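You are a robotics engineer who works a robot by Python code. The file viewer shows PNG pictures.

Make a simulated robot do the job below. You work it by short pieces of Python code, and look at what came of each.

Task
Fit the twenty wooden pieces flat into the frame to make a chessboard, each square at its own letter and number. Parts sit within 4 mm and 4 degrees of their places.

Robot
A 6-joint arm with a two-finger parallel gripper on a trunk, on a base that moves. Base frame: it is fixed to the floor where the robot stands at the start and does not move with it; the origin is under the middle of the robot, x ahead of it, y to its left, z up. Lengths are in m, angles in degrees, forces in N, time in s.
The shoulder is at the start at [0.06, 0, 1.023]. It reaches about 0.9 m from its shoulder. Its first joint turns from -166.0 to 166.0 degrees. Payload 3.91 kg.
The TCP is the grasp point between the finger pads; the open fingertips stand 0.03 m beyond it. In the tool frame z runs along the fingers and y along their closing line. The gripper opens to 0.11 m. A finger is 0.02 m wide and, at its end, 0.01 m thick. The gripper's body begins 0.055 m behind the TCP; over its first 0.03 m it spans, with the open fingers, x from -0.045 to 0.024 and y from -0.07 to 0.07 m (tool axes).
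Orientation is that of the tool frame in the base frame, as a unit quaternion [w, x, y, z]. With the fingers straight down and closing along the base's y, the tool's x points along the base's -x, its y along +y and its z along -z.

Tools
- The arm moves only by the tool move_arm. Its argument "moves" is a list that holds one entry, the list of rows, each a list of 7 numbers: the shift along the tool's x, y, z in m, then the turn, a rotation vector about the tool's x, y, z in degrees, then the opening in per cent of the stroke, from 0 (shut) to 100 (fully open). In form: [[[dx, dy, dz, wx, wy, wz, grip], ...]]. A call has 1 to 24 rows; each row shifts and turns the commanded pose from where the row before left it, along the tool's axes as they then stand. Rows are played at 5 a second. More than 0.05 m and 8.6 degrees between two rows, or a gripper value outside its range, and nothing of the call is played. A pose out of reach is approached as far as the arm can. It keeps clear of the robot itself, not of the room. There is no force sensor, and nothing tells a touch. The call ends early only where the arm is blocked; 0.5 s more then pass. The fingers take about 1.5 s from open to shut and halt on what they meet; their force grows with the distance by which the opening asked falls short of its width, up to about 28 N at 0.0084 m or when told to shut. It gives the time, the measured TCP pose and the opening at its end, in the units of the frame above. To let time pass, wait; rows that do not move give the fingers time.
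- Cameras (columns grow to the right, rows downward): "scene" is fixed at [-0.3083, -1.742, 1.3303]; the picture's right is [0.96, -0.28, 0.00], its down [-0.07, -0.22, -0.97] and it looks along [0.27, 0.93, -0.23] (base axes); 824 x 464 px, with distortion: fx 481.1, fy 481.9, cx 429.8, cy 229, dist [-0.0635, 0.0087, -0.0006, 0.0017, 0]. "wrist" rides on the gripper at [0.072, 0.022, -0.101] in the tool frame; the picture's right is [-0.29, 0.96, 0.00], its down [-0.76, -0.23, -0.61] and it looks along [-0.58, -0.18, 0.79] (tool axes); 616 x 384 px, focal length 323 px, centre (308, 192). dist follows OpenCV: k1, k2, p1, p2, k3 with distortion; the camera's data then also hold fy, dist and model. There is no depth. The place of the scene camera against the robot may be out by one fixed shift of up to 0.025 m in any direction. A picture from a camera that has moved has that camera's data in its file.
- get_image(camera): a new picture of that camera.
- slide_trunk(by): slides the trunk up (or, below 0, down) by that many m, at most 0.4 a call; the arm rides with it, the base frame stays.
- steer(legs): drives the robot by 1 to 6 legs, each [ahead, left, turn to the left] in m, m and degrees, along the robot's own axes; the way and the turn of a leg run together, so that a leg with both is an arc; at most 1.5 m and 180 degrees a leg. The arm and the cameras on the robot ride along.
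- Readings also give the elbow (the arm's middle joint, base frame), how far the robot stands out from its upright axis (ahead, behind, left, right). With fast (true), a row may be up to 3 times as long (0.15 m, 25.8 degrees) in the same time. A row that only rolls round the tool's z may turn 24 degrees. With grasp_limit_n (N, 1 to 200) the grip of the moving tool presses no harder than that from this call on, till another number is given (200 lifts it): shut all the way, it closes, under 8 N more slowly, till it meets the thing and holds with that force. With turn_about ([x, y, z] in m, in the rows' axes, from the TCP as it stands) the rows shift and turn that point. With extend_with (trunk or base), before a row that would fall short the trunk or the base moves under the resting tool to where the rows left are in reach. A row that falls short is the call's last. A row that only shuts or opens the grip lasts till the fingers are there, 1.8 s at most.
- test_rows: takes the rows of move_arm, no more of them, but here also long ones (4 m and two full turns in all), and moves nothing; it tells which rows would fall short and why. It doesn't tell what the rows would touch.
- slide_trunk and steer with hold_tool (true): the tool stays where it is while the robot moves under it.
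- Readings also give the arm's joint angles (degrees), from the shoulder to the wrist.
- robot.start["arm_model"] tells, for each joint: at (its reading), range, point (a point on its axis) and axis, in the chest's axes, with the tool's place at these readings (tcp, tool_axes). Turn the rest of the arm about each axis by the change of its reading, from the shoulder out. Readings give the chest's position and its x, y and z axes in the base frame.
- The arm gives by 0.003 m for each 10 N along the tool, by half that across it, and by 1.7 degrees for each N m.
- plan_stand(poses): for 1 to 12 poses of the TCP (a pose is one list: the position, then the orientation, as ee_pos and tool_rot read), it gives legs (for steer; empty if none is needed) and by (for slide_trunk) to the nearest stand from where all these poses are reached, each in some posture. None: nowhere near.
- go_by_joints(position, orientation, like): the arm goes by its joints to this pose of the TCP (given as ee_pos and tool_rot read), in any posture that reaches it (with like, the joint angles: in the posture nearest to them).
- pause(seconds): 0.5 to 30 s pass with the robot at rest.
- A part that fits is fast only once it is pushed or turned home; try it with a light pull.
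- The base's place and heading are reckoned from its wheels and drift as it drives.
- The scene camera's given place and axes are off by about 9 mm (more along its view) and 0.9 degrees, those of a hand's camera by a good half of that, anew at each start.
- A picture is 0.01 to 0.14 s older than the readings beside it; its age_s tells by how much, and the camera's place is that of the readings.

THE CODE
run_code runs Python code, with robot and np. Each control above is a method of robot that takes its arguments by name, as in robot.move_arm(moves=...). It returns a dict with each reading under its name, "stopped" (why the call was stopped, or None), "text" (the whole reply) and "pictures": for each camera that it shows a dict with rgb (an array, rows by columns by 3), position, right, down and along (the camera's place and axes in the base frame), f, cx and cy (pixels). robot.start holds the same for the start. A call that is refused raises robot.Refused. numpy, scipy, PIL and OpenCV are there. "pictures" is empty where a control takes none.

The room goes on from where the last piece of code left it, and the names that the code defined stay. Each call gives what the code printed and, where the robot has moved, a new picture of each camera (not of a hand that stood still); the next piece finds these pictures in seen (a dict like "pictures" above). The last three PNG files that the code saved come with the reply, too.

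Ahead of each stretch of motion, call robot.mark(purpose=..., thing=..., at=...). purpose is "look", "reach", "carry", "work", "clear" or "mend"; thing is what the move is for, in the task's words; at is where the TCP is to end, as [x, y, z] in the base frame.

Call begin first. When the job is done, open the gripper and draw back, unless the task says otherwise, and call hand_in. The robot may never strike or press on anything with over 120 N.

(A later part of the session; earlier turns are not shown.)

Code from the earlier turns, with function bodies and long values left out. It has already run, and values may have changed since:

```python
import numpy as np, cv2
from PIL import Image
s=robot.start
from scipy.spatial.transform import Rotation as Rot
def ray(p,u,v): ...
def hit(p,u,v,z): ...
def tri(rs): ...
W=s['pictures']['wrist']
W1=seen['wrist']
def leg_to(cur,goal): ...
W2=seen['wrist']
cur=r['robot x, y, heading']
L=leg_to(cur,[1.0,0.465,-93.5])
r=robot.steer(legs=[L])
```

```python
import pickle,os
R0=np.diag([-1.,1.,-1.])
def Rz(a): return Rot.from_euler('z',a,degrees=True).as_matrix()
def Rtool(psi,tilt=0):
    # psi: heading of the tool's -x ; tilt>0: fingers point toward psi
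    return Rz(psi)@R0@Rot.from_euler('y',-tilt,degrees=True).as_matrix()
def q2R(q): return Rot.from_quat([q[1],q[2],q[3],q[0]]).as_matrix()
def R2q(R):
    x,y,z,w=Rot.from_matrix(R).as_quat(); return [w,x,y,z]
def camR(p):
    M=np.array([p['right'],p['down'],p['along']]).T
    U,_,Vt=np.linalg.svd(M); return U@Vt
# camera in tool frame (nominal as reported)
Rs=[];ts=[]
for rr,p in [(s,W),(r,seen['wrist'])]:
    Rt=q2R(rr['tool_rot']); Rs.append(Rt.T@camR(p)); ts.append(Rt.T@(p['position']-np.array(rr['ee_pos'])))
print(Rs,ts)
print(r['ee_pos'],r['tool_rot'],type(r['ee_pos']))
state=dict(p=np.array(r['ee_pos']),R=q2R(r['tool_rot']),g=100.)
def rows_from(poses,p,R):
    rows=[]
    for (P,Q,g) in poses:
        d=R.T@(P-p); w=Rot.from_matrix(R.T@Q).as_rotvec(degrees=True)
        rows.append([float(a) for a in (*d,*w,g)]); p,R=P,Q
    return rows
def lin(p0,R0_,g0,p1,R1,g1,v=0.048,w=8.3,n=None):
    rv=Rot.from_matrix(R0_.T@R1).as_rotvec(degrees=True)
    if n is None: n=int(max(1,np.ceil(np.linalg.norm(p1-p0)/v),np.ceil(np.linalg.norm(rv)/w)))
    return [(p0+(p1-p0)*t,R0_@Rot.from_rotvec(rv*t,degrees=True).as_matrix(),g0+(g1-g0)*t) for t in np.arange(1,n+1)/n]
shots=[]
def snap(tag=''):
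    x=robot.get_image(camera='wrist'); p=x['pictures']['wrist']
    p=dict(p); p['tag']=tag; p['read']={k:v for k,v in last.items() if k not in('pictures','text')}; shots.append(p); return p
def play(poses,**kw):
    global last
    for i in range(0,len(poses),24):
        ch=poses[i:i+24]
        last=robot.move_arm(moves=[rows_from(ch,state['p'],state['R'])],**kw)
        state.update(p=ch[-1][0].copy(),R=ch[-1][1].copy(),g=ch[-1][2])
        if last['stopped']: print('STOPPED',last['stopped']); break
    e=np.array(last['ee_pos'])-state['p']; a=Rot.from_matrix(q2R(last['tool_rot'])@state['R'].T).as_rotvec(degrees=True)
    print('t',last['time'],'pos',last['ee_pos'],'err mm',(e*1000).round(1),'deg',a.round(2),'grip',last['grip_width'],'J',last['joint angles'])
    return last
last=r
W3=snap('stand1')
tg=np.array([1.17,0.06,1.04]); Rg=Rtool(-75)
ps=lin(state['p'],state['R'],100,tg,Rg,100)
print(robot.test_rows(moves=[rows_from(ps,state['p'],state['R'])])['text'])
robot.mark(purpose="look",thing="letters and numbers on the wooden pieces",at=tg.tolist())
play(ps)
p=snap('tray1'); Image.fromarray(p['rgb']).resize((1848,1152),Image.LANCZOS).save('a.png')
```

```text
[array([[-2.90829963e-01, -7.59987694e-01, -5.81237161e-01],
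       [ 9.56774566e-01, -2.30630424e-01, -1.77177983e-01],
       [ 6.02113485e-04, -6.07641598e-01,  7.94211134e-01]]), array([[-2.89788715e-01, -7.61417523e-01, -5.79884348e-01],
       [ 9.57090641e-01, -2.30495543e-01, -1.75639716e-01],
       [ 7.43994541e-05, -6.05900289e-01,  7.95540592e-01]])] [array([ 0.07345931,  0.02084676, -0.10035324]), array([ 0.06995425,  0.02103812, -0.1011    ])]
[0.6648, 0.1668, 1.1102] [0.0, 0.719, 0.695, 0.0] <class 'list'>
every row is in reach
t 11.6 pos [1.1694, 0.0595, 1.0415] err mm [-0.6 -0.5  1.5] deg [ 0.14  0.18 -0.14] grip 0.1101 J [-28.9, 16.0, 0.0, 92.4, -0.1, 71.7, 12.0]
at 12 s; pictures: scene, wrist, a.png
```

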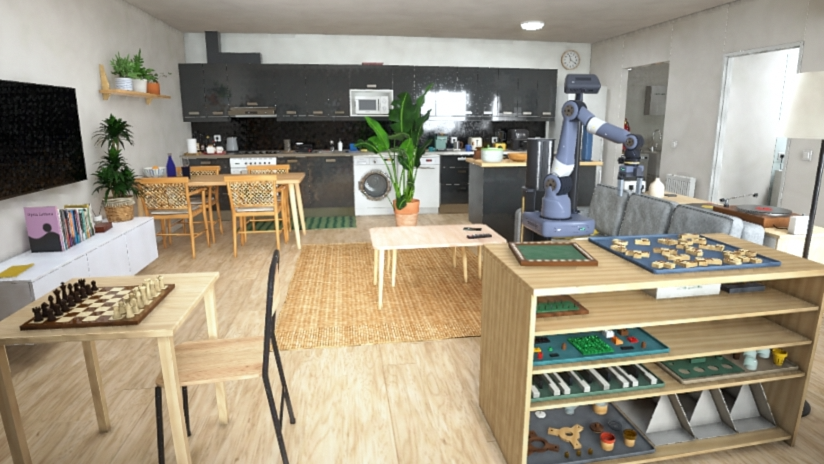

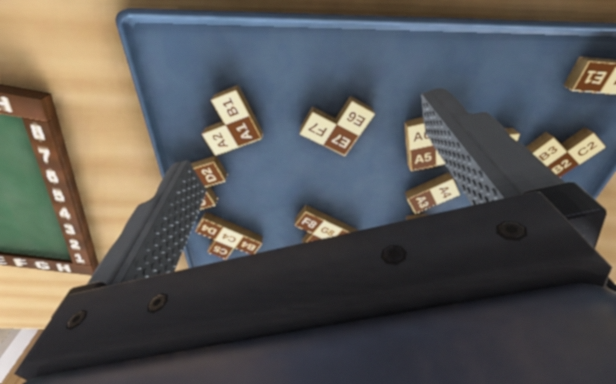

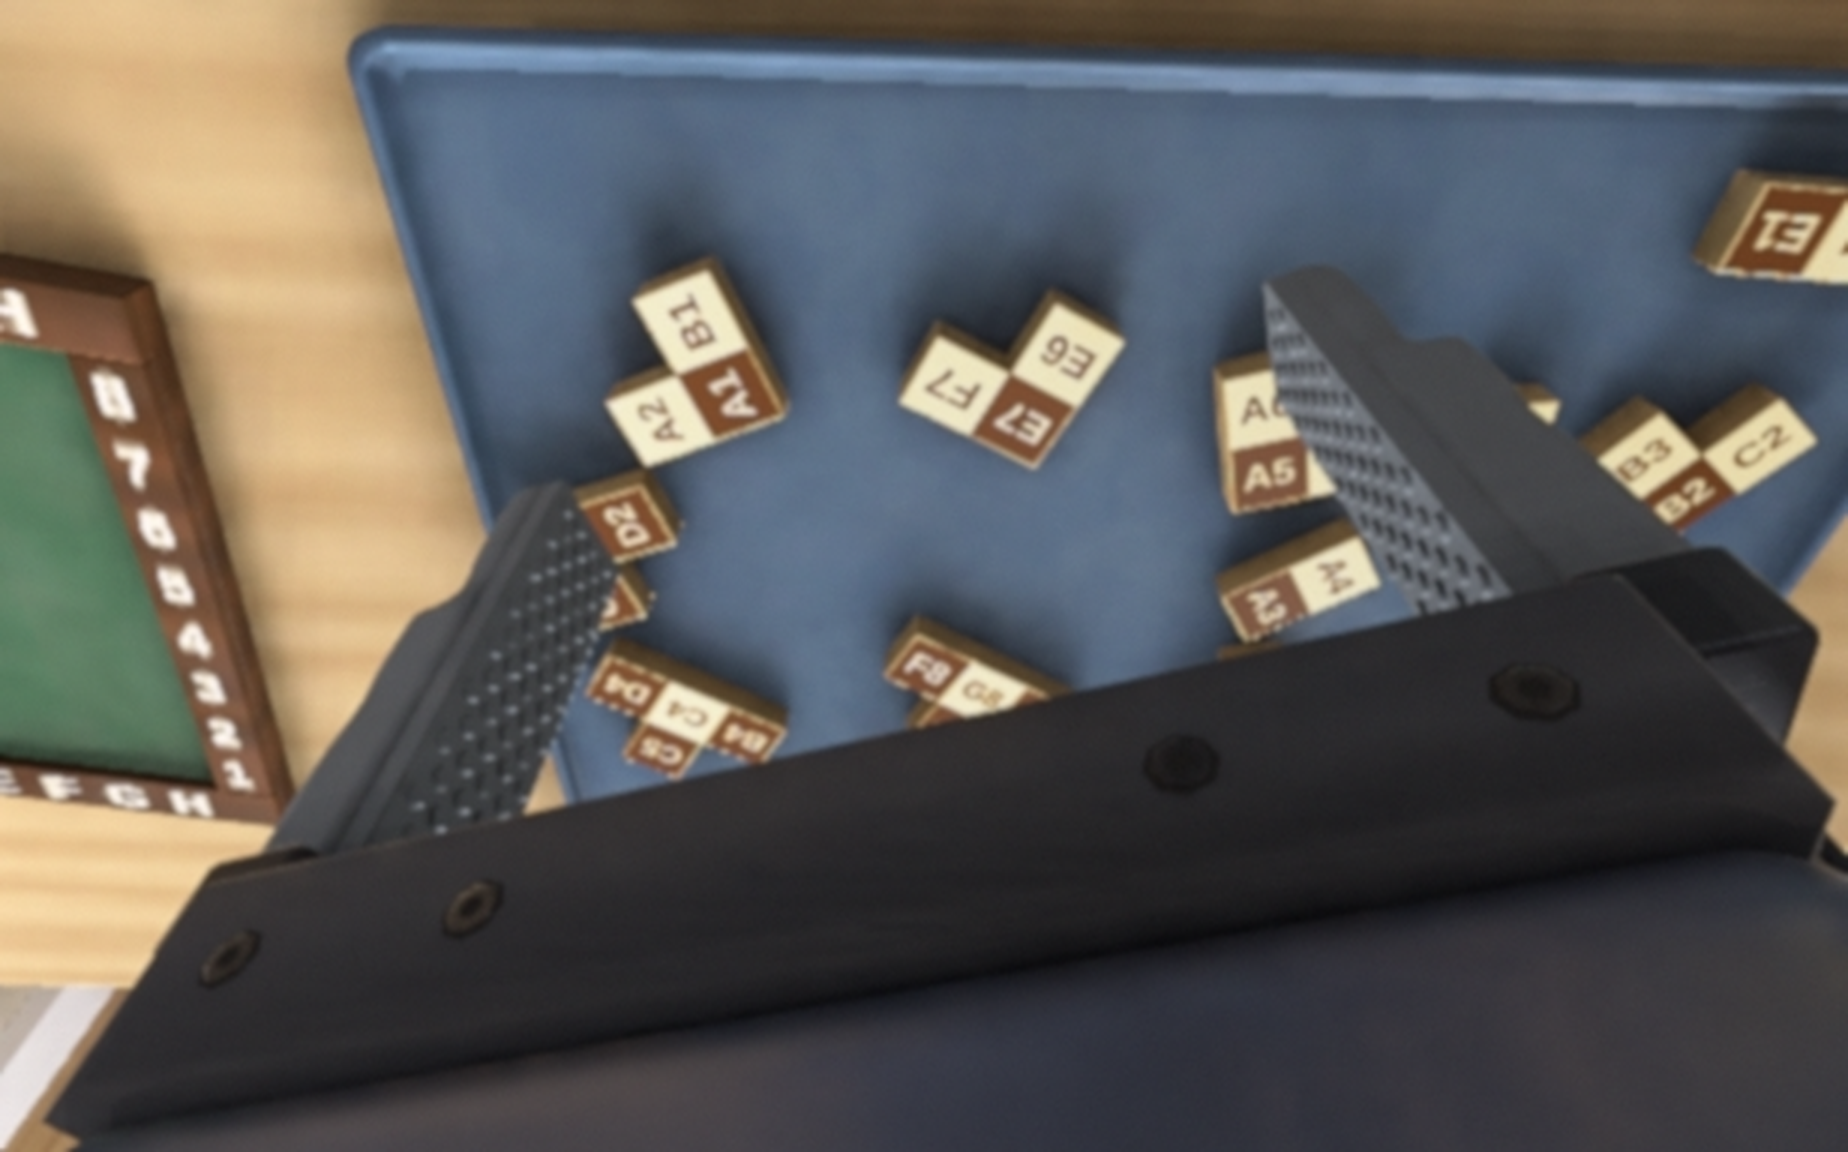

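```python
def goto(p,R,g=None,**kw):
    if g is None: g=state['g']
    return play(lin(state['p'],state['R'],state['g'],np.array(p,float),R,g),**kw)
looks=[([1.38,0.04,1.03],-62),([1.33,-0.14,1.03],-60),([1.12,-0.13,1.03],-80)]
ps=[];pp,RR=state['p'],state['R']
for P,psi in looks:
    ps+=lin(pp,RR,100,np.array(P),Rtool(psi),100); pp,RR=ps[-1][:2]
t=robot.test_rows(moves=[rows_from(ps,state['p'],state['R'])])['text'];print(t)
if 'every row' in t:
  for i,(P,psi) in enumerate(looks):
    robot.mark(purpose="look",thing="letters and numbers on the wooden pieces",at=P)
    goto(P,Rtool(psi))
    p=snap('tray%d'%(i+2)); Image.fromarray(p['rgb']).resize((1848,1152),Image.LANCZOS).save('t%d.png'%i)
```

```text
every row is in reach
t 13.9 pos [1.3792, 0.042, 1.0318] err mm [-0.8  2.   1.8] deg [-0.04  0.16 -0.01] grip 0.1101 J [-48.7, 37.5, 0.0, 63.4, -0.1, 79.2, 18.7]
t 15.3 pos [1.329, -0.139, 1.0315] err mm [-1.   1.   1.5] deg [ 0.51 -0.03 -0.16] grip 0.1101 J [-33.5, 58.8, 0.0, 26.1, 0.3, 95.4, 1.7]
t 17.2 pos [1.1184, -0.1314, 1.0316] err mm [-1.6 -1.4  1.6] deg [ 0.1  -0.24  0.23] grip 0.1101 J [-14.9, 41.1, 0.0, 57.6, 0.2, 81.4, 2.6]
at 17 s; pictures: scene, wrist, t0.png, t1.png, t2.png
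```

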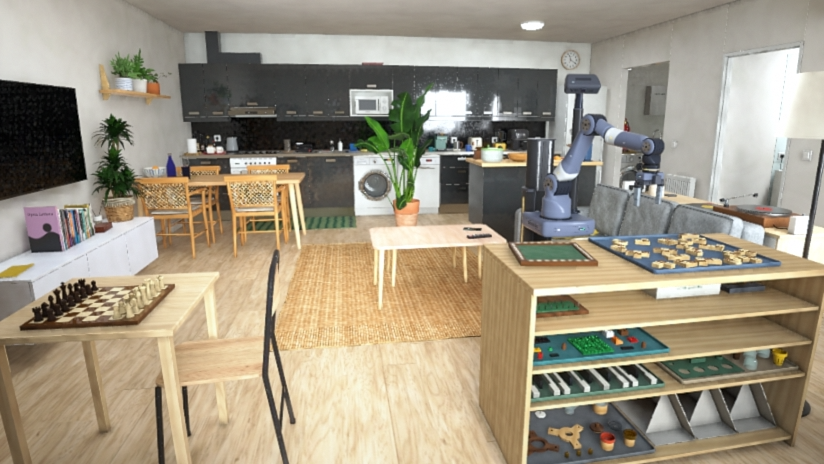

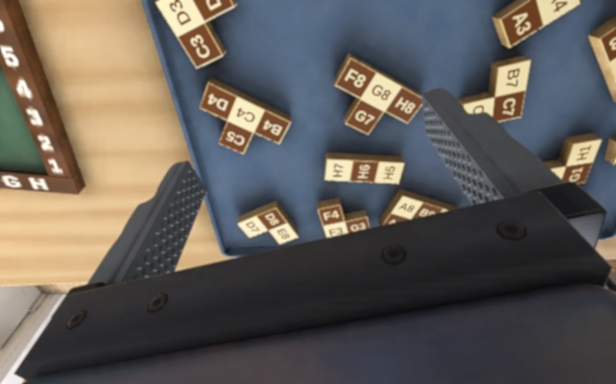

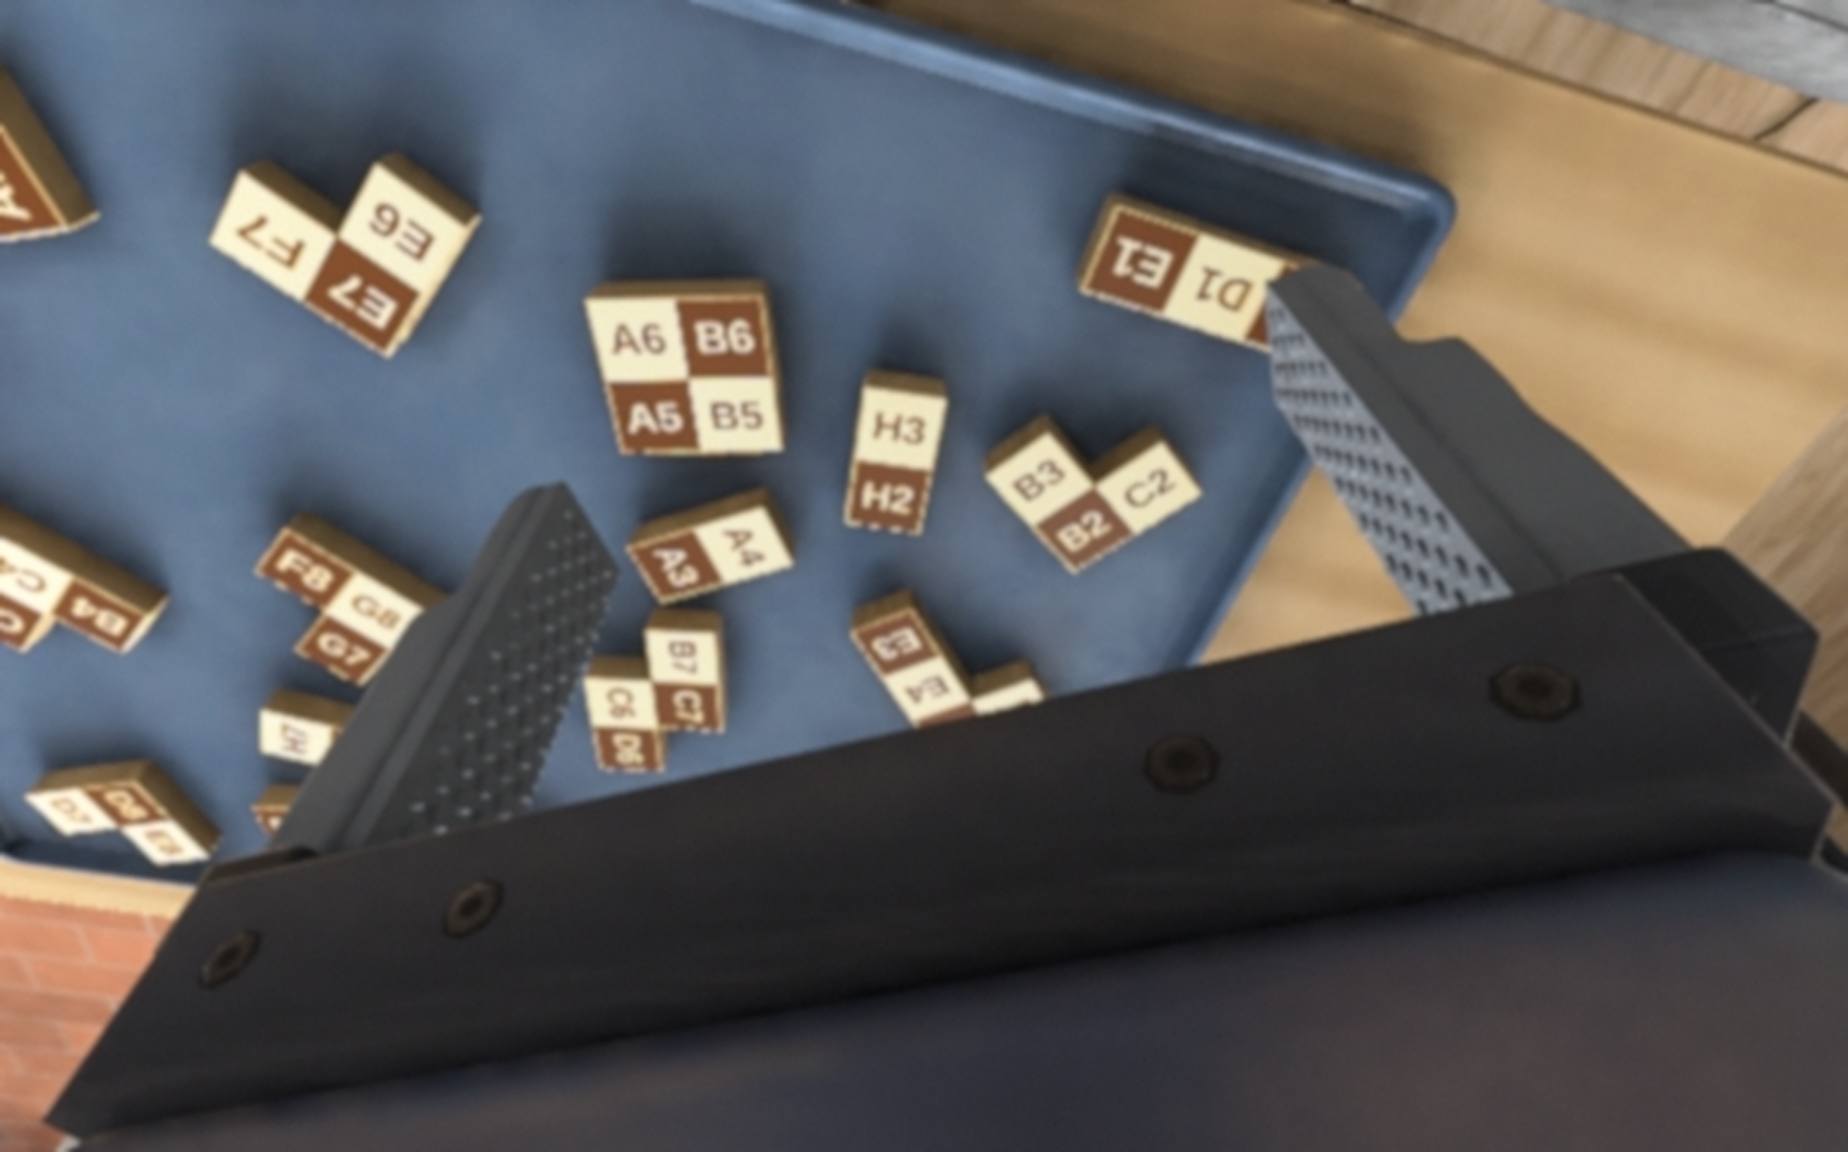

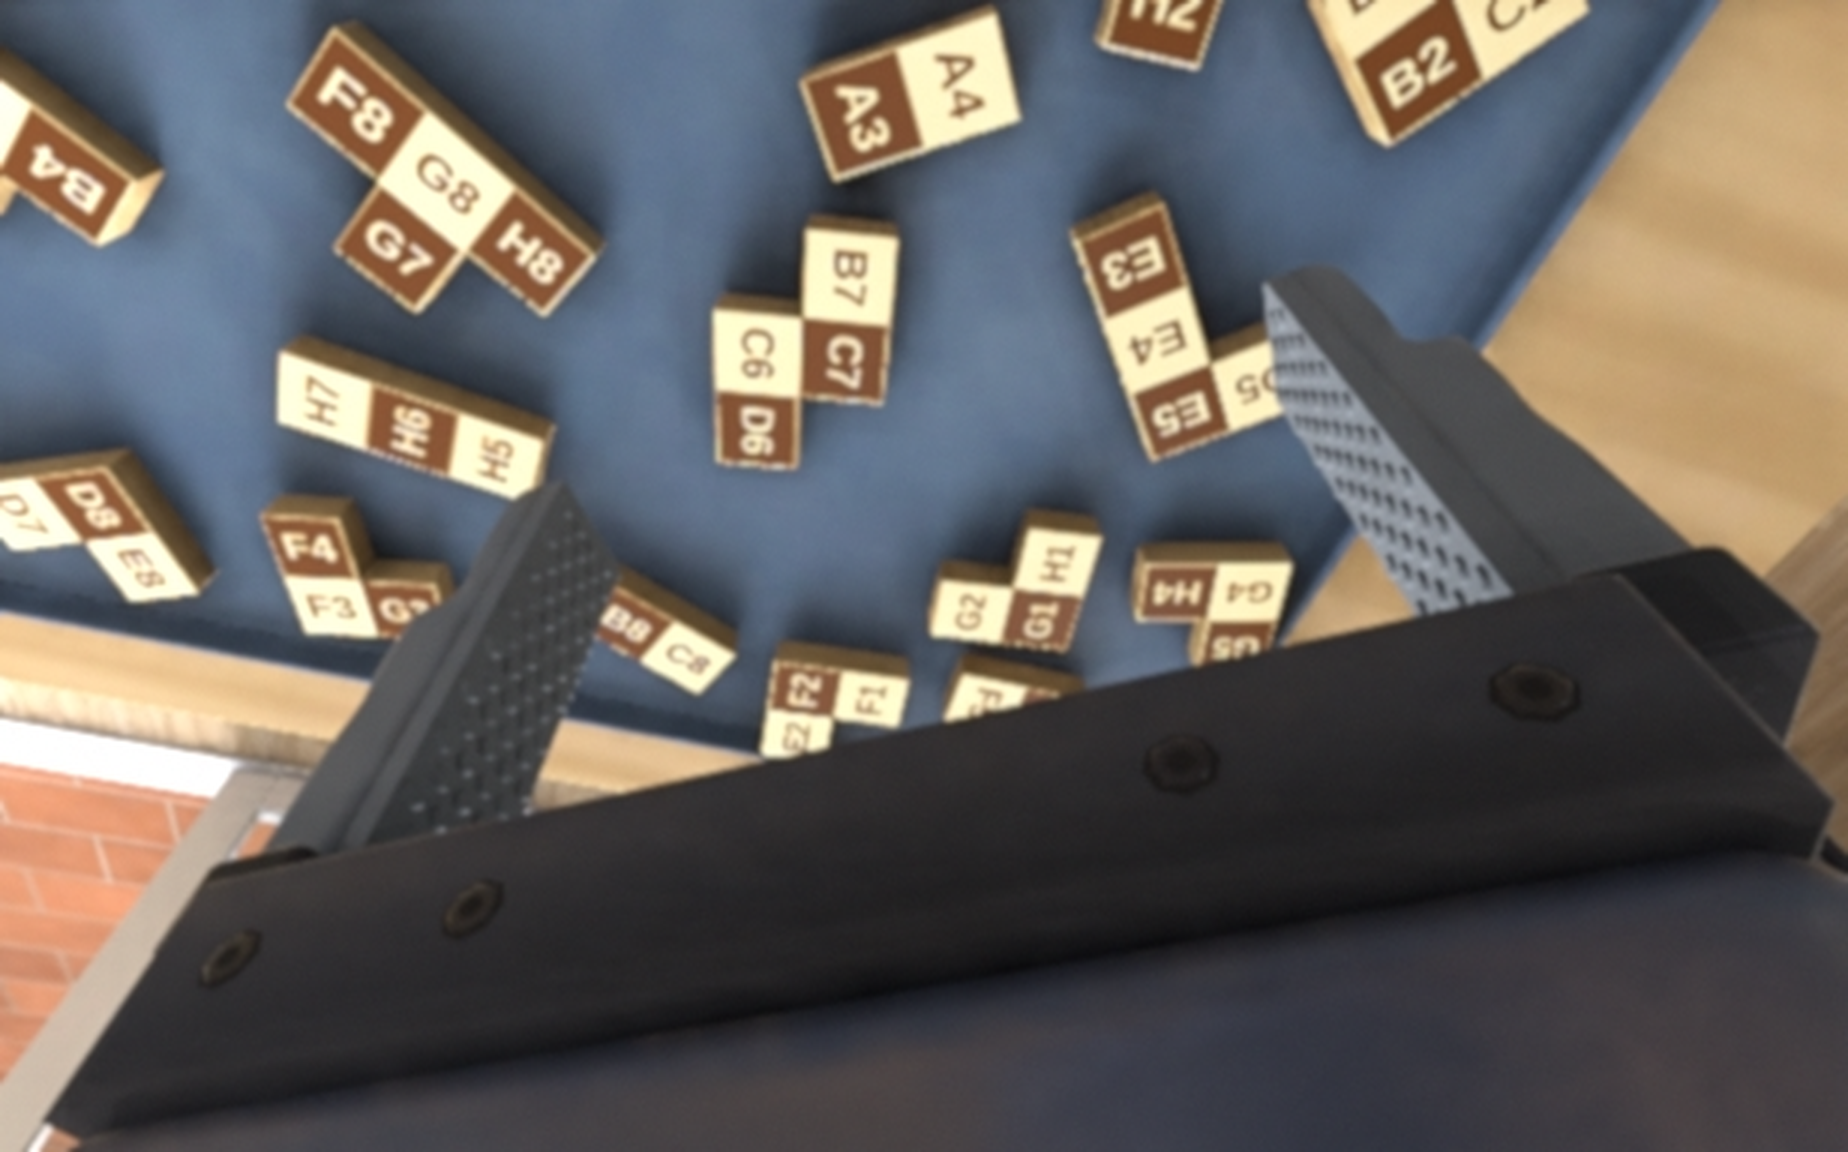

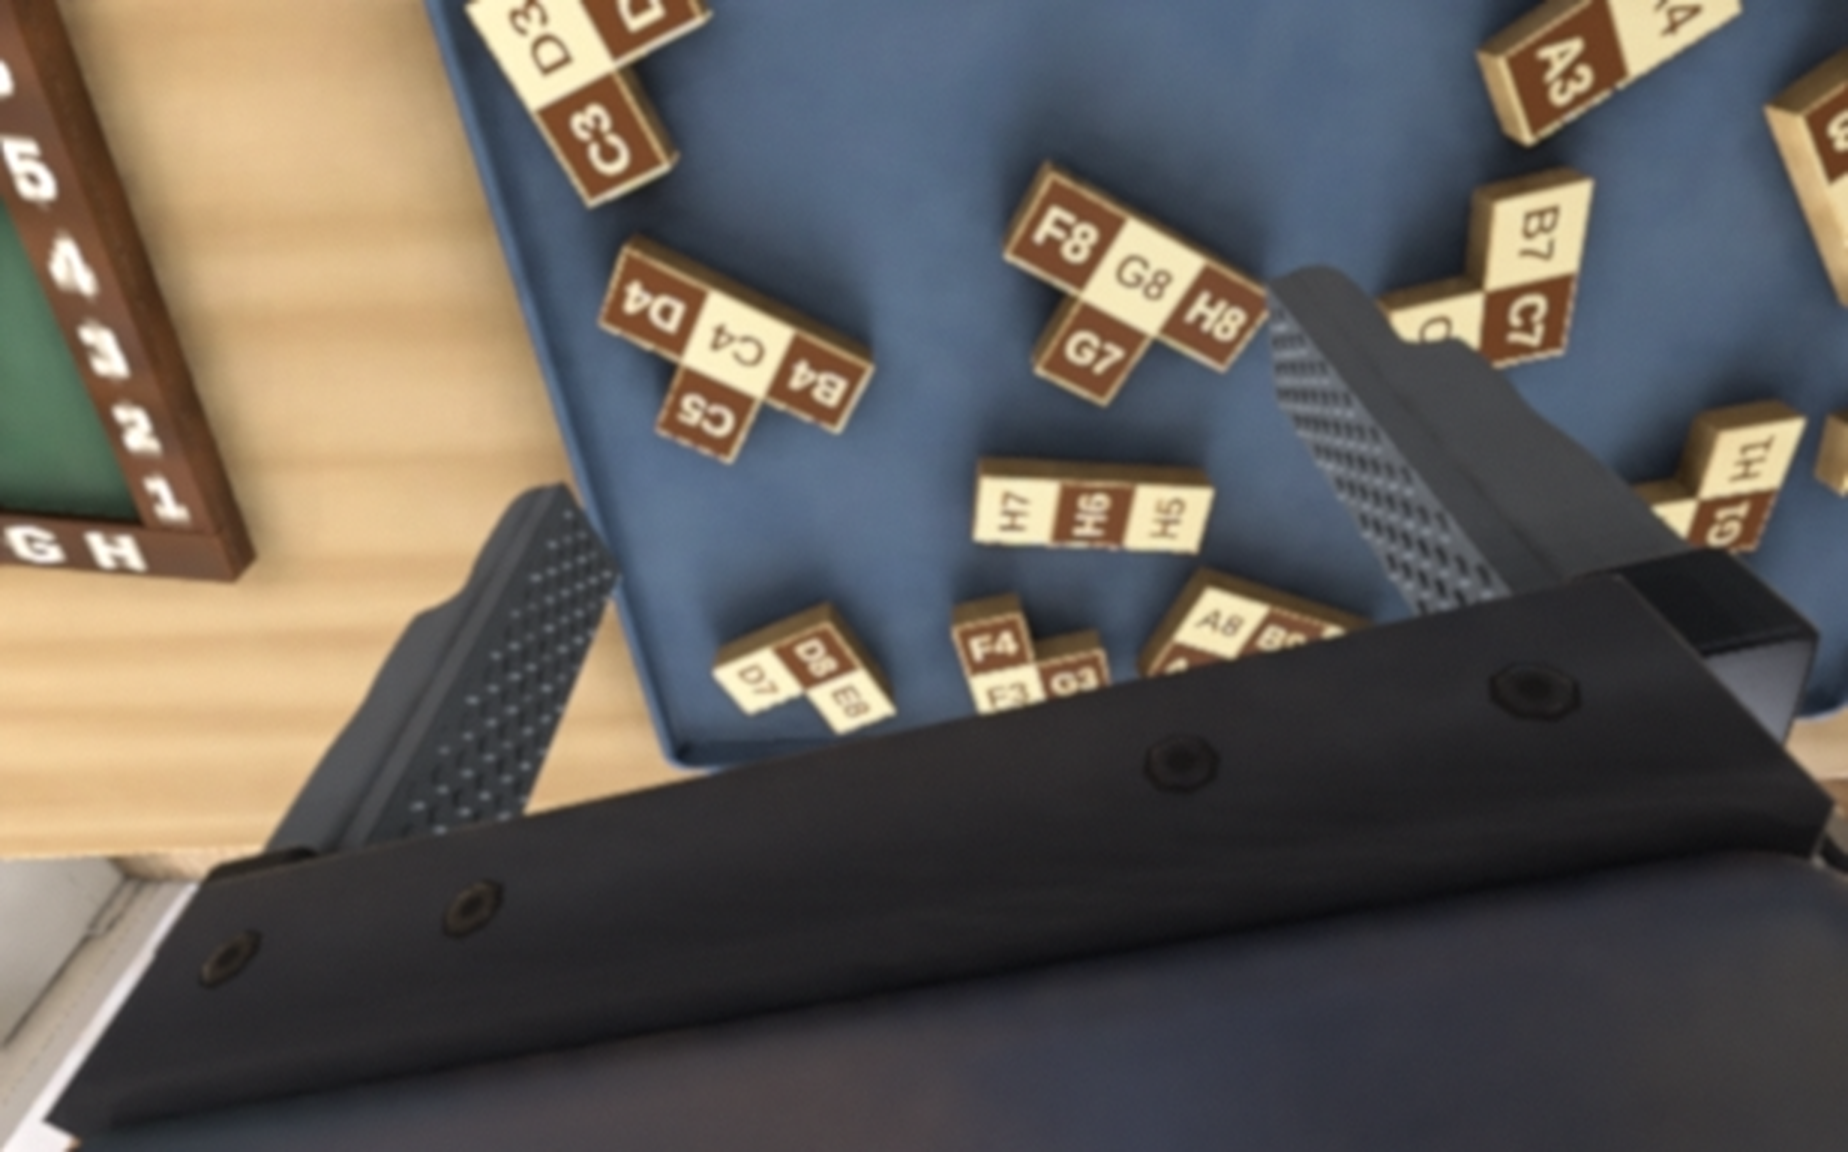

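```python
PIECES=['A1 B1 A2','E6 E7 F7','A5 A6 B5 B6','H2 H3','B2 B3 C2','C1 D1 E1','A3 A4','B7 C7 C6 D6','E3 E4 E5 D5','F8 G8 H8 G7','H5 H6 H7','D7 D8 E8','F4 F3 G3','A7 A8 B8 C8','F1 F2 E2','G1 G2 H1','H4 G4 G5','F5 F6 G6','D2 D3 C3','B4 C4 D4 C5']
PC={x.split()[0]:x.split() for x in PIECES}
def ij(c): return (ord(c[0])-65,int(c[1])-1)
own={c:k for k,v in PC.items() for c in v}; assert len(own)==64
clk={1:dict(A1=(733,393),B1=(693,320),A2=(660,420),E6=(1066,355),E7=(1022,425),F7=(955,387),D2=(630,522),C4=(686,712),D4=(625,688),B4=(745,738),C5=(660,752),E1=(1787,228),A5=(1268,475),A3=(1263,607),A4=(1335,577),B3=(1645,455),C2=(1762,443),F8=(925,668),G8=(983,692)),
2:dict(A6=(638,338),B6=(725,338),A5=(655,417),B5=(737,416),H3=(898,430),H2=(887,498),B3=(1038,480),B2=(1084,530),C2=(1148,487),E1=(1141,260),D1=(1222,289),A3=(675,568),A4=(745,548),E6=(400,230),E7=(360,298),F7=(272,240),B4=(100,617),F8=(303,570),G8=(378,610),G7=(343,650),B7=(682,657),C7=(688,707),C6=(620,702),D6=(628,750),E3=(895,643),E4=(926,690),H7=(293,738),D8=(127,807)),
3:dict(F8=(355,108),G8=(447,183),H8=(530,252),G7=(398,250),A3=(862,117),A4=(957,84),B7=(850,278),C7=(845,362),C6=(757,355),D6=(757,428),E3=(1133,262),E4=(1157,340),E5=(1180,412),D5=(1260,387),H7=(322,397),H6=(410,428),H5=(497,457),D7=(20,512),D8=(97,505),E8=(142,568),F4=(308,550),F3=(332,608),G3=(402,610),B8=(627,627),C8=(688,660),F2=(803,690),F1=(870,698),E2=(797,738),H1=(1058,562),G1=(1040,620),G2=(968,612),H4=(1175,593),G4=(1249,592),G5=(1233,647),F5=(985,702),F6=(1053,710),B2=(1417,73),B4=(67,177)),
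4:dict(D3=(540,35),C3=(603,138),D4=(652,305),C4=(737,345),B4=(817,382),C5=(705,415),F8=(1065,233),G8=(1143,277),H8=(1215,317),G7=(1094,354),H7=(1015,512),H6=(1092,515),H5=(1168,517),D7=(757,683),D8=(817,658),E8=(850,702),F4=(993,645),F3=(1007,695),G3=(1073,680),A8=(1220,622),B8=(1283,640),B7=(1537,232),C7=(1527,320),A3=(1565,72),H1=(1750,458),G1=(1727,522))}
clk={k:{c:((u+.5)/3-.5,(v+.5)/3-.5) for c,(u,v) in d.items()} for k,d in clk.items()}
zs=[]
for c in own:
    rs=[ray(shots[k],*clk[k][c]) for k in clk if c in clk[k]]
    if len(rs)>1:
        X,e=tri(rs); zs.append(X[2]); print(c,X.round(4),(np.array(e)*1000).round(1))
print(np.mean(zs),np.std(zs))
zt=np.mean(zs)
ds=[]
for k in clk:
    for a in clk[k]:
        for b in clk[k]:
            if a<b and own[a]==own[b]:
                ds.append(np.linalg.norm(hit(shots[k],*clk[k][a],zt)-hit(shots[k],*clk[k][b],zt))/np.linalg.norm(np.subtract(ij(a),ij(b))))
print('pitch',np.mean(ds),np.std(ds))
import subprocess;print(subprocess.run('fc-list | head -30; nproc; pip list 2>/dev/null | head -80',shell=True,capture_output=True,text=True).stdout)
```

```text
E6 [ 1.2161 -0.0157  0.8176] [0.7 0.7]
E7 [ 1.2009 -0.0415  0.8197] [0. 0.]
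F7 [ 1.1761 -0.0262  0.8192] [0.7 0.7]
A5 [ 1.2979 -0.0688  0.8165] [0.3 0.3]
B2 [ 1.4658 -0.0883  0.8138] [0.6 0.6]
B3 [ 1.4414 -0.0658  0.8169] [1.7 1.7]
C2 [ 1.4833 -0.0612  0.8171] [1.2 1.2]
E1 [1.4529 0.0207 0.8158] [0.9 0.9]
A3 [ 1.3074 -0.1346  0.8184] [0.7 1.2 1.5 1.8]
A4 [ 1.3342 -0.1207  0.8169] [1.4 1.  1.7]
B7 [ 1.3124 -0.1828  0.8186] [1.1 2.1 3. ]
C7 [ 1.3163 -0.2124  0.8193] [1.2 1.9 2.6]
C6 [ 1.2855 -0.2207  0.8152] [0.3 0.3]
D6 [ 1.2899 -0.2469  0.8199] [0.9 0.9]
E3 [ 1.4023 -0.1598  0.8163] [0.4 0.4]
E4 [ 1.4202 -0.1835  0.8173] [0.9 0.9]
F8 [ 1.1606 -0.1644  0.8197] [0.7 0.6 2.6 2.4]
G8 [ 1.1862 -0.1815  0.8187] [1.  0.9 2.4 1.7]
H8 [ 1.2101 -0.1974  0.8203] [1.6 1.6]
G7 [ 1.1695 -0.206   0.8209] [0.6 1.7 1.9]
H5 [ 1.1973 -0.2777  0.8202] [1.9 1.9]
H6 [ 1.1678 -0.2717  0.822 ] [1.5 1.5]
H7 [ 1.1386 -0.2666  0.8219] [0.5 1.  1.3]
D7 [ 1.0207 -0.342   0.8231] [1.3 1.3]
D8 [ 1.0499 -0.332   0.823 ] [1.  1.4 2.3]
E8 [ 1.0589 -0.3603  0.8221] [2. 2.]
F4 [ 1.125  -0.3347  0.8225] [2.8 2.8]
F3 [ 1.129  -0.3659  0.8207] [2.2 2.2]
G3 [ 1.1583 -0.3579  0.8233] [2.4 2.4]
B8 [ 1.2481 -0.3474  0.8217] [2.9 2.9]
G1 [ 1.4158 -0.3078  0.8188] [2.6 2.6]
H1 [ 1.4147 -0.2792  0.8168] [2.1 2.1]
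B4 [ 1.0731 -0.2052  0.8214] [0.4 1.1 1.7 2.1]
C4 [ 1.0484 -0.186   0.8216] [0.2 0.2]
D4 [ 1.0241 -0.1684  0.8231] [0.2 0.2]
C5 [ 1.0321 -0.2091  0.825 ] [0. 0.]
0.8195918177824156 0.0026414417160237954
pitch 0.03016433568522551 0.0006735670653399189
1
at 17 s; pictures: none, as the robot has not moved
```

```python
def projW(p,X):
    X=np.asarray(X,float); Y=(X-np.array(p['position']))@camR(p)
    return np.stack([p['f']*Y[...,0]/Y[...,2]+p['cx'],p['f']*Y[...,1]/Y[...,2]+p['cy']],-1)
def fit2(A,B):
    A=np.array(A,float);B=np.array(B,float);a=A.mean(0);b=B.mean(0)
    H=(A-a).T@(B-b); th=np.arctan2(H[0,1]-H[1,0],H[0,0]+H[1,1]); R=np.array([[np.cos(th),-np.sin(th)],[np.sin(th),np.cos(th)]])
    return b-R@a,np.degrees(th)
PITCH=0.030
def cen(k): return np.mean([ij(c) for c in PC[k]],0)
pose0={}
for k in PC:
    A=[];B=[]
    for i in clk:
        for c in PC[k]:
            if c in clk[i]: A.append((np.array(ij(c))-cen(k))*PITCH);B.append(hit(shots[i],*clk[i][c],zt)[:2])
    t,th=fit2(A,B); pose0[k]=np.array([*t,th]); print(k,PC[k],t.round(3),round(th,1),'dist from shoulder',np.linalg.norm(t-[0.997,0.401]).round(3))
a=shots[3]['rgb'][0:110,85:210]; b=shots[4]['rgb'][0:200,0:100]; c=shots[2]['rgb'][85:160,185:275]
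Image.fromarray(a).resize((1250,1100),Image.NEAREST).save('a.png')
Image.fromarray(shots[4]['rgb'][120:205,0:100]).resize((1200,1020),Image.BICUBIC).save('b.png')
Image.fromarray(shots[4]['rgb'][0:100,480:616]).resize((1360,1000),Image.BICUBIC).save('c.png')
```

```text
A1 ['A1', 'B1', 'A2'] [ 1.082 -0.019] 108.7 dist from shoulder 0.428
E6 ['E6', 'E7', 'F7'] [ 1.198 -0.027] 149.8 dist from shoulder 0.473
A5 ['A5', 'A6', 'B5', 'B6'] [ 1.31 -0.05] 11.1 dist from shoulder 0.548
H2 ['H2', 'H3'] [ 1.386 -0.07 ] 2.0 dist from shoulder 0.611
B2 ['B2', 'B3', 'C2'] [ 1.462 -0.07 ] 51.2 dist from shoulder 0.662
C1 ['C1', 'D1', 'E1'] [1.481 0.017] 170.7 dist from shoulder 0.617
A3 ['A3', 'A4'] [ 1.32  -0.127] -61.0 dist from shoulder 0.619
B7 ['B7', 'C7', 'C6', 'D6'] [ 1.301 -0.215] -81.9 dist from shoulder 0.687
E3 ['E3', 'E4', 'E5', 'D5'] [ 1.43  -0.184] -145.1 dist from shoulder 0.728
F8 ['F8', 'G8', 'H8', 'G7'] [ 1.181 -0.187] -33.4 dist from shoulder 0.617
H5 ['H5', 'H6', 'H7'] [ 1.167 -0.273] 80.8 dist from shoulder 0.695
D7 ['D7', 'D8', 'E8'] [ 1.041 -0.348] -70.1 dist from shoulder 0.75
F4 ['F4', 'F3', 'G3'] [ 1.136 -0.355] 9.6 dist from shoulder 0.769
A7 ['A7', 'A8', 'B8', 'C8'] [ 1.237 -0.351] -32.8 dist from shoulder 0.79
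F1 ['F1', 'F2', 'E2'] [ 1.336 -0.382] 94.0 dist from shoulder 0.854
G1 ['G1', 'G2', 'H1'] [ 1.404 -0.299] 97.0 dist from shoulder 0.81
H4 ['H4', 'G4', 'G5'] [ 1.487 -0.289] -167.2 dist from shoulder 0.847
F5 ['F5', 'F6', 'G6'] [ 1.427 -0.37 ] -86.3 dist from shoulder 0.883
D2 ['D2', 'D3', 'C3'] [ 1.027 -0.095] 105.7 dist from shoulder 0.497
B4 ['B4', 'C4', 'D4', 'C5'] [ 1.043 -0.195] 144.1 dist from shoulder 0.597
at 17 s; pictures: a.png, b.png, c.png
```

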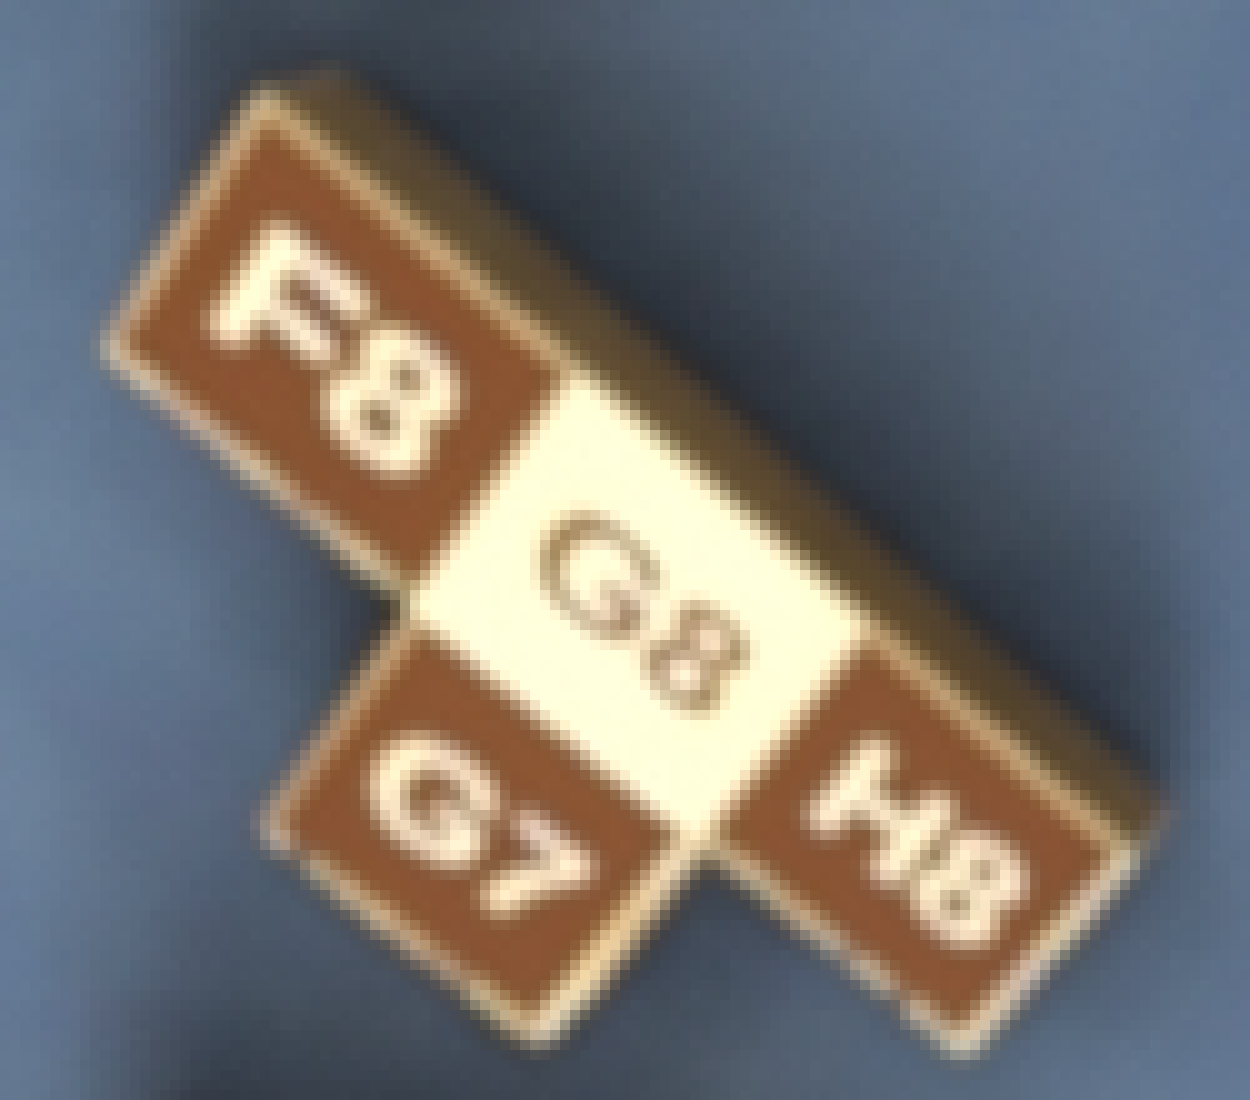

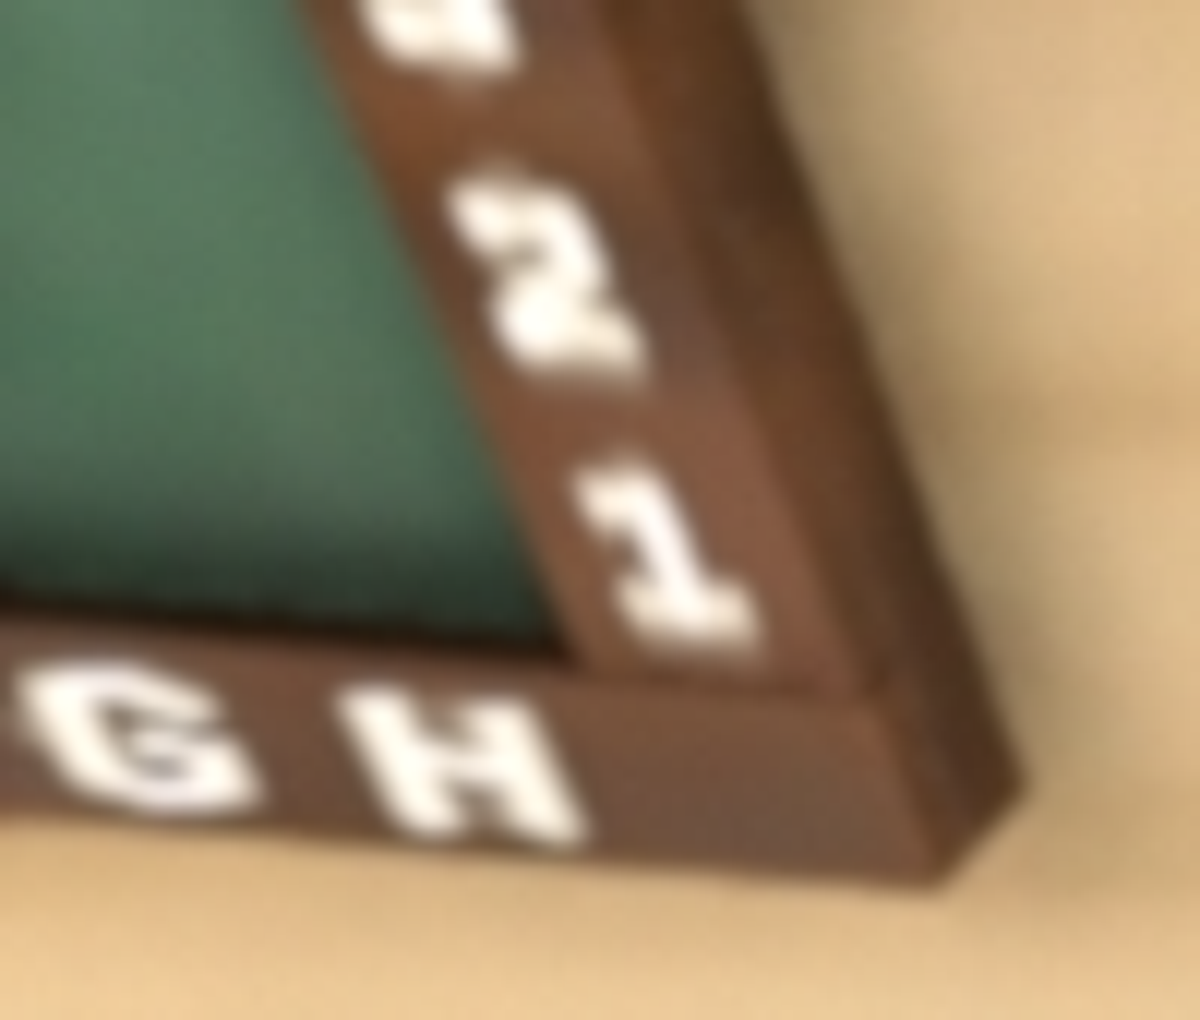

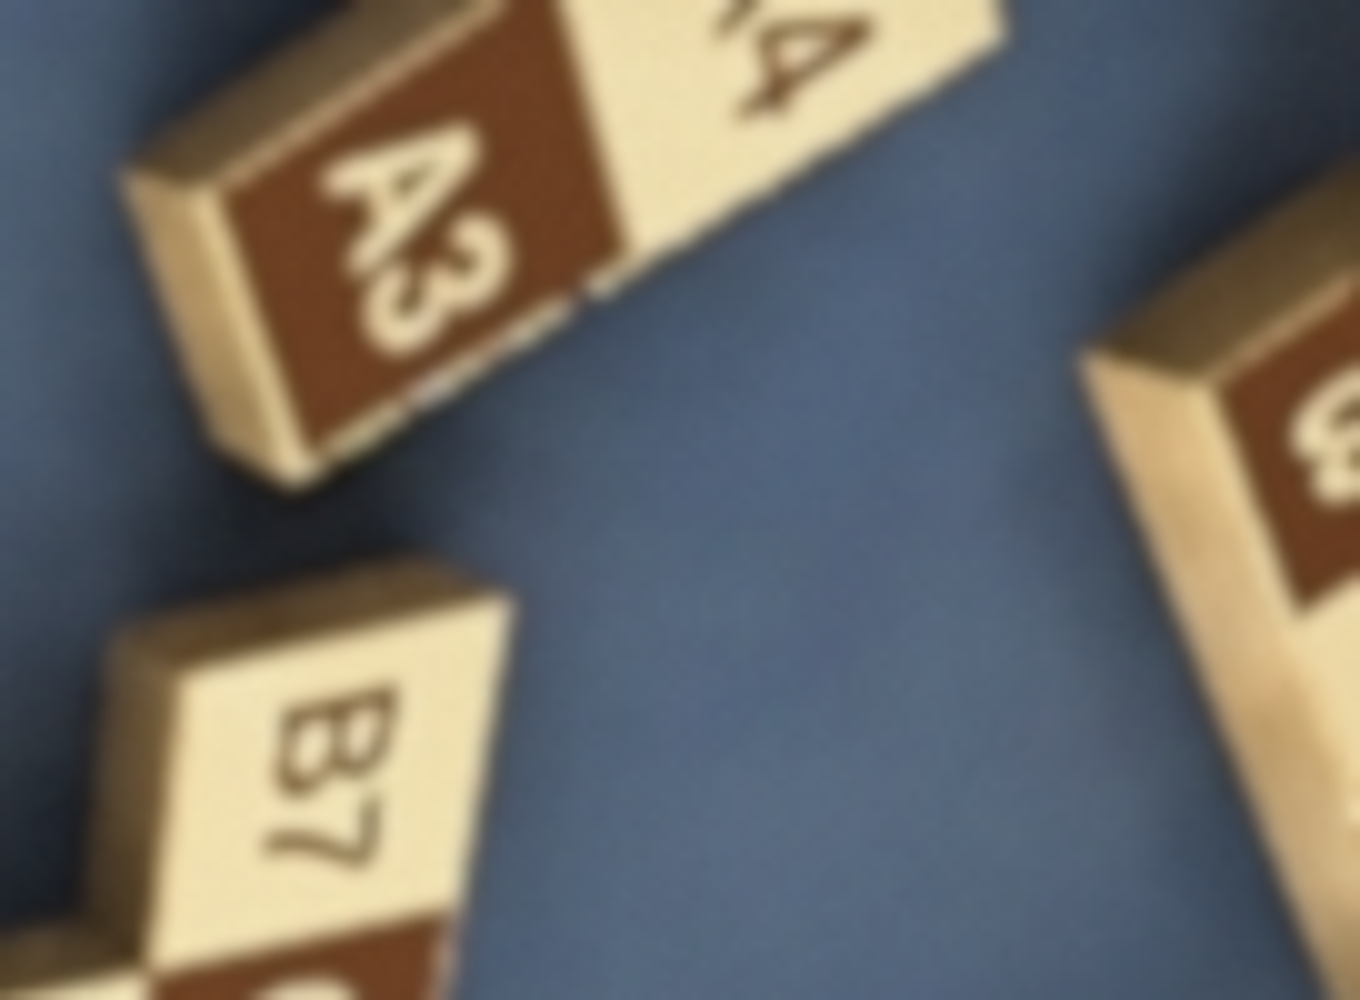

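```python
cmds=[None,(np.array([1.17,0.06,1.04]),Rtool(-75))]+[(np.array(P),Rtool(psi)) for P,psi in looks]
for i,p in enumerate(shots):
    rd=p['read']; Rt=q2R(rd['tool_rot']); 
    print(i,'cam in tool(read)',(Rt.T@(p['position']-np.array(rd['ee_pos']))).round(4),Rot.from_matrix(Rt.T@camR(p)).as_rotvec(degrees=True).round(2))
    if cmds[i]:
        P,Rt=cmds[i]; print('  cam in tool(cmd) ',(Rt.T@(p['position']-P)).round(4),Rot.from_matrix(Rt.T@camR(p)).as_rotvec(degrees=True).round(2))
    print('  ',rd['robot x, y, heading'],rd['chest position'],rd['chest axes'],rd['trunk travel left (down, up)'])
print({k:v for k,v in seen['wrist'].items() if k!='rgb'}); print({k:v for k,v in shots[4].items() if k not in('rgb','read')})
x=robot.get_image(camera='wrist'); print(x.keys(), x['text'])
d=x['pictures']['wrist']['rgb'].astype(float)-shots[4]['rgb']; print(d.std(),np.abs(d).max())
```

```text
0 cam in tool(read) [ 0.07    0.021  -0.1011] [-25.68 -34.61 102.56]
   [0.9983, 0.4579, -92.1] [0.9989, 0.461, 1.0231] [[-0.036, -0.9994, -0.0001], [0.9994, -0.036, 0.0004], [-0.0004, -0.0001, 1.0]] [-0.463, 0.127]
1 cam in tool(read) [ 0.0723  0.021  -0.1006] [-25.87 -34.79 102.48]
  cam in tool(cmd)  [ 0.0716  0.0207 -0.1023] [-25.58 -34.83 102.58]
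   [0.9982, 0.458, -92.0] [1.0005, 0.4586, 1.0231] [[-0.0354, -0.9994, -0.0003], [0.9994, -0.0354, -0.0007], [0.0007, -0.0004, 1.0]] [-0.463, 0.127]
2 cam in tool(read) [ 0.0723  0.0196 -0.1002] [-25.76 -34.74 102.57]
  cam in tool(cmd)  [ 0.0744  0.0201 -0.102 ] [-25.62 -34.85 102.52]
   [0.9982, 0.458, -92.0] [1.001, 0.4589, 1.0233] [[-0.0354, -0.9994, -0.0005], [0.9994, -0.0354, -0.0014], [0.0013, -0.0006, 1.0]] [-0.463, 0.127]
3 cam in tool(read) [ 0.0713  0.0195 -0.1015] [-25.74 -34.89 102.48]
  cam in tool(cmd)  [ 0.0718  0.0188 -0.1036] [-25.5  -34.4  102.79]
   [0.9982, 0.458, -92.0] [1.0009, 0.4584, 1.0233] [[-0.0354, -0.9994, -0.001], [0.9994, -0.0354, -0.0013], [0.0013, -0.001, 1.0]] [-0.463, 0.127]
4 cam in tool(read) [ 0.0715  0.0225 -0.1005] [-25.66 -34.8  102.56]
  cam in tool(cmd)  [ 0.0704  0.0199 -0.1023] [-25.83 -34.47 102.45]
   [0.9982, 0.458, -92.0] [0.9999, 0.4606, 1.0232] [[-0.0355, -0.9994, -0.0009], [0.9994, -0.0355, -0.0008], [0.0007, -0.001, 1.0]] [-0.463, 0.127]
{'position': array([ 1.1274, -0.0572,  1.1323]), 'right': array([ 0.9932, -0.1163,  0.0022]), 'down': array([-0.0939, -0.7901,  0.6058]), 'along': array([-0.0687, -0.6019, -0.7956]), 'f': 323.2, 'cx': 308.0, 'cy': 192.0, 'age_s': 0.053}
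{'position': array([ 1.1274, -0.0572,  1.1323]), 'right': array([ 0.9932, -0.1163,  0.0022]), 'down': array([-0.0939, -0.7901,  0.6058]), 'along': array([-0.0687, -0.6019, -0.7956]), 'f': 323.2, 'cx': 308.0, 'cy': 192.0, 'age_s': 0.053, 'tag': 'tray4'}
dict_keys(['stopped', 'text', 'taken', 'pictures']) taken
1.2255358667707472 7.0
at 17 s; pictures: none, as the robot has not moved
```

```python
from scipy.ndimage import map_coordinates, gaussian_filter1d
from scipy.special import ndtr
from scipy.optimize import least_squares
import time
F,CX,CY=323.2,308.,192.
def linimg(p):
    if 'lin' not in p: p['lin']=((p['rgb'].astype(np.float32)/255)**2.2)
    return p['lin']
def T(R,t):
    M=np.eye(4);M[:3,:3]=R;M[:3,3]=t;return M
def Tv(v): return T(Rot.from_rotvec(v[3:6]).as_matrix(),v[:3])
def vT(M): return np.r_[M[:3,3],Rot.from_matrix(M[:3,:3]).as_rotvec()]
inv=np.linalg.inv
def Tp(x,y,z,th): return T(Rz(th),[x,y,z])
def app(M,X): return np.asarray(X)@M[:3,:3].T+M[:3,3]
def proj(Y): return np.stack([F*Y[...,0]/Y[...,2]+CX,F*Y[...,1]/Y[...,2]+CY],-1)
def Tcam0(p): return T(camR(p),p['position'])
CT0=T(Rot.from_rotvec([-25.74,-34.77,102.53],degrees=True).as_matrix(),[0.0718,0.0212,-0.1008])  # given camera in tool
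def isdark(c): return sum(ij(c))%2==0
def segs_of(k):
    # (cell centre in pitch units rel. piece centre, outward normal, type)
    out=[];cs={ij(c):c for c in PC[k]};c0=cen(k)
    for (i,j),c in cs.items():
        for n in [(1,0),(-1,0),(0,1),(0,-1)]:
            inner=(i+n[0],j+n[1]) in cs
            if inner and not isdark(c): continue
            out.append((np.array([i,j])-c0,np.array(n,float),'in' if inner else ('dk' if isdark(c) else 'lt')))
    return out
def profile(p,A,B,N,xs,na=14):
    # A,B: ends in camera coords, N: outward normal in camera coords
    a,b=proj(A),proj(B); d=b-a; Ld=np.linalg.norm(d); d/=Ld; n=np.array([-d[1],d[0]])
    M=(A+B)/2; sc=(proj(M+N*0.001)-proj(M))@n
    if sc<0: n=-n; sc=-sc
    t=np.linspace(0,1,na); P=a[None]+(b-a)[None]*t[:,None]
    G=P[:,None,:]+xs[None,:,None]*n
    L=linimg(p)
    pr=np.stack([map_coordinates(L[...,c],[G[...,1],G[...,0]],order=1,mode='nearest') for c in range(3)],-1)
    return pr.mean(0),(a+b)/2,n,sc,Ld,G
import matplotlib
```

```text
Traceback (most recent call last):
  File "code15", line 40, in <module>
    import matplotlib
ModuleNotFoundError: No module named 'matplotlib'
at 17 s; pictures: none, as the robot has not moved
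```

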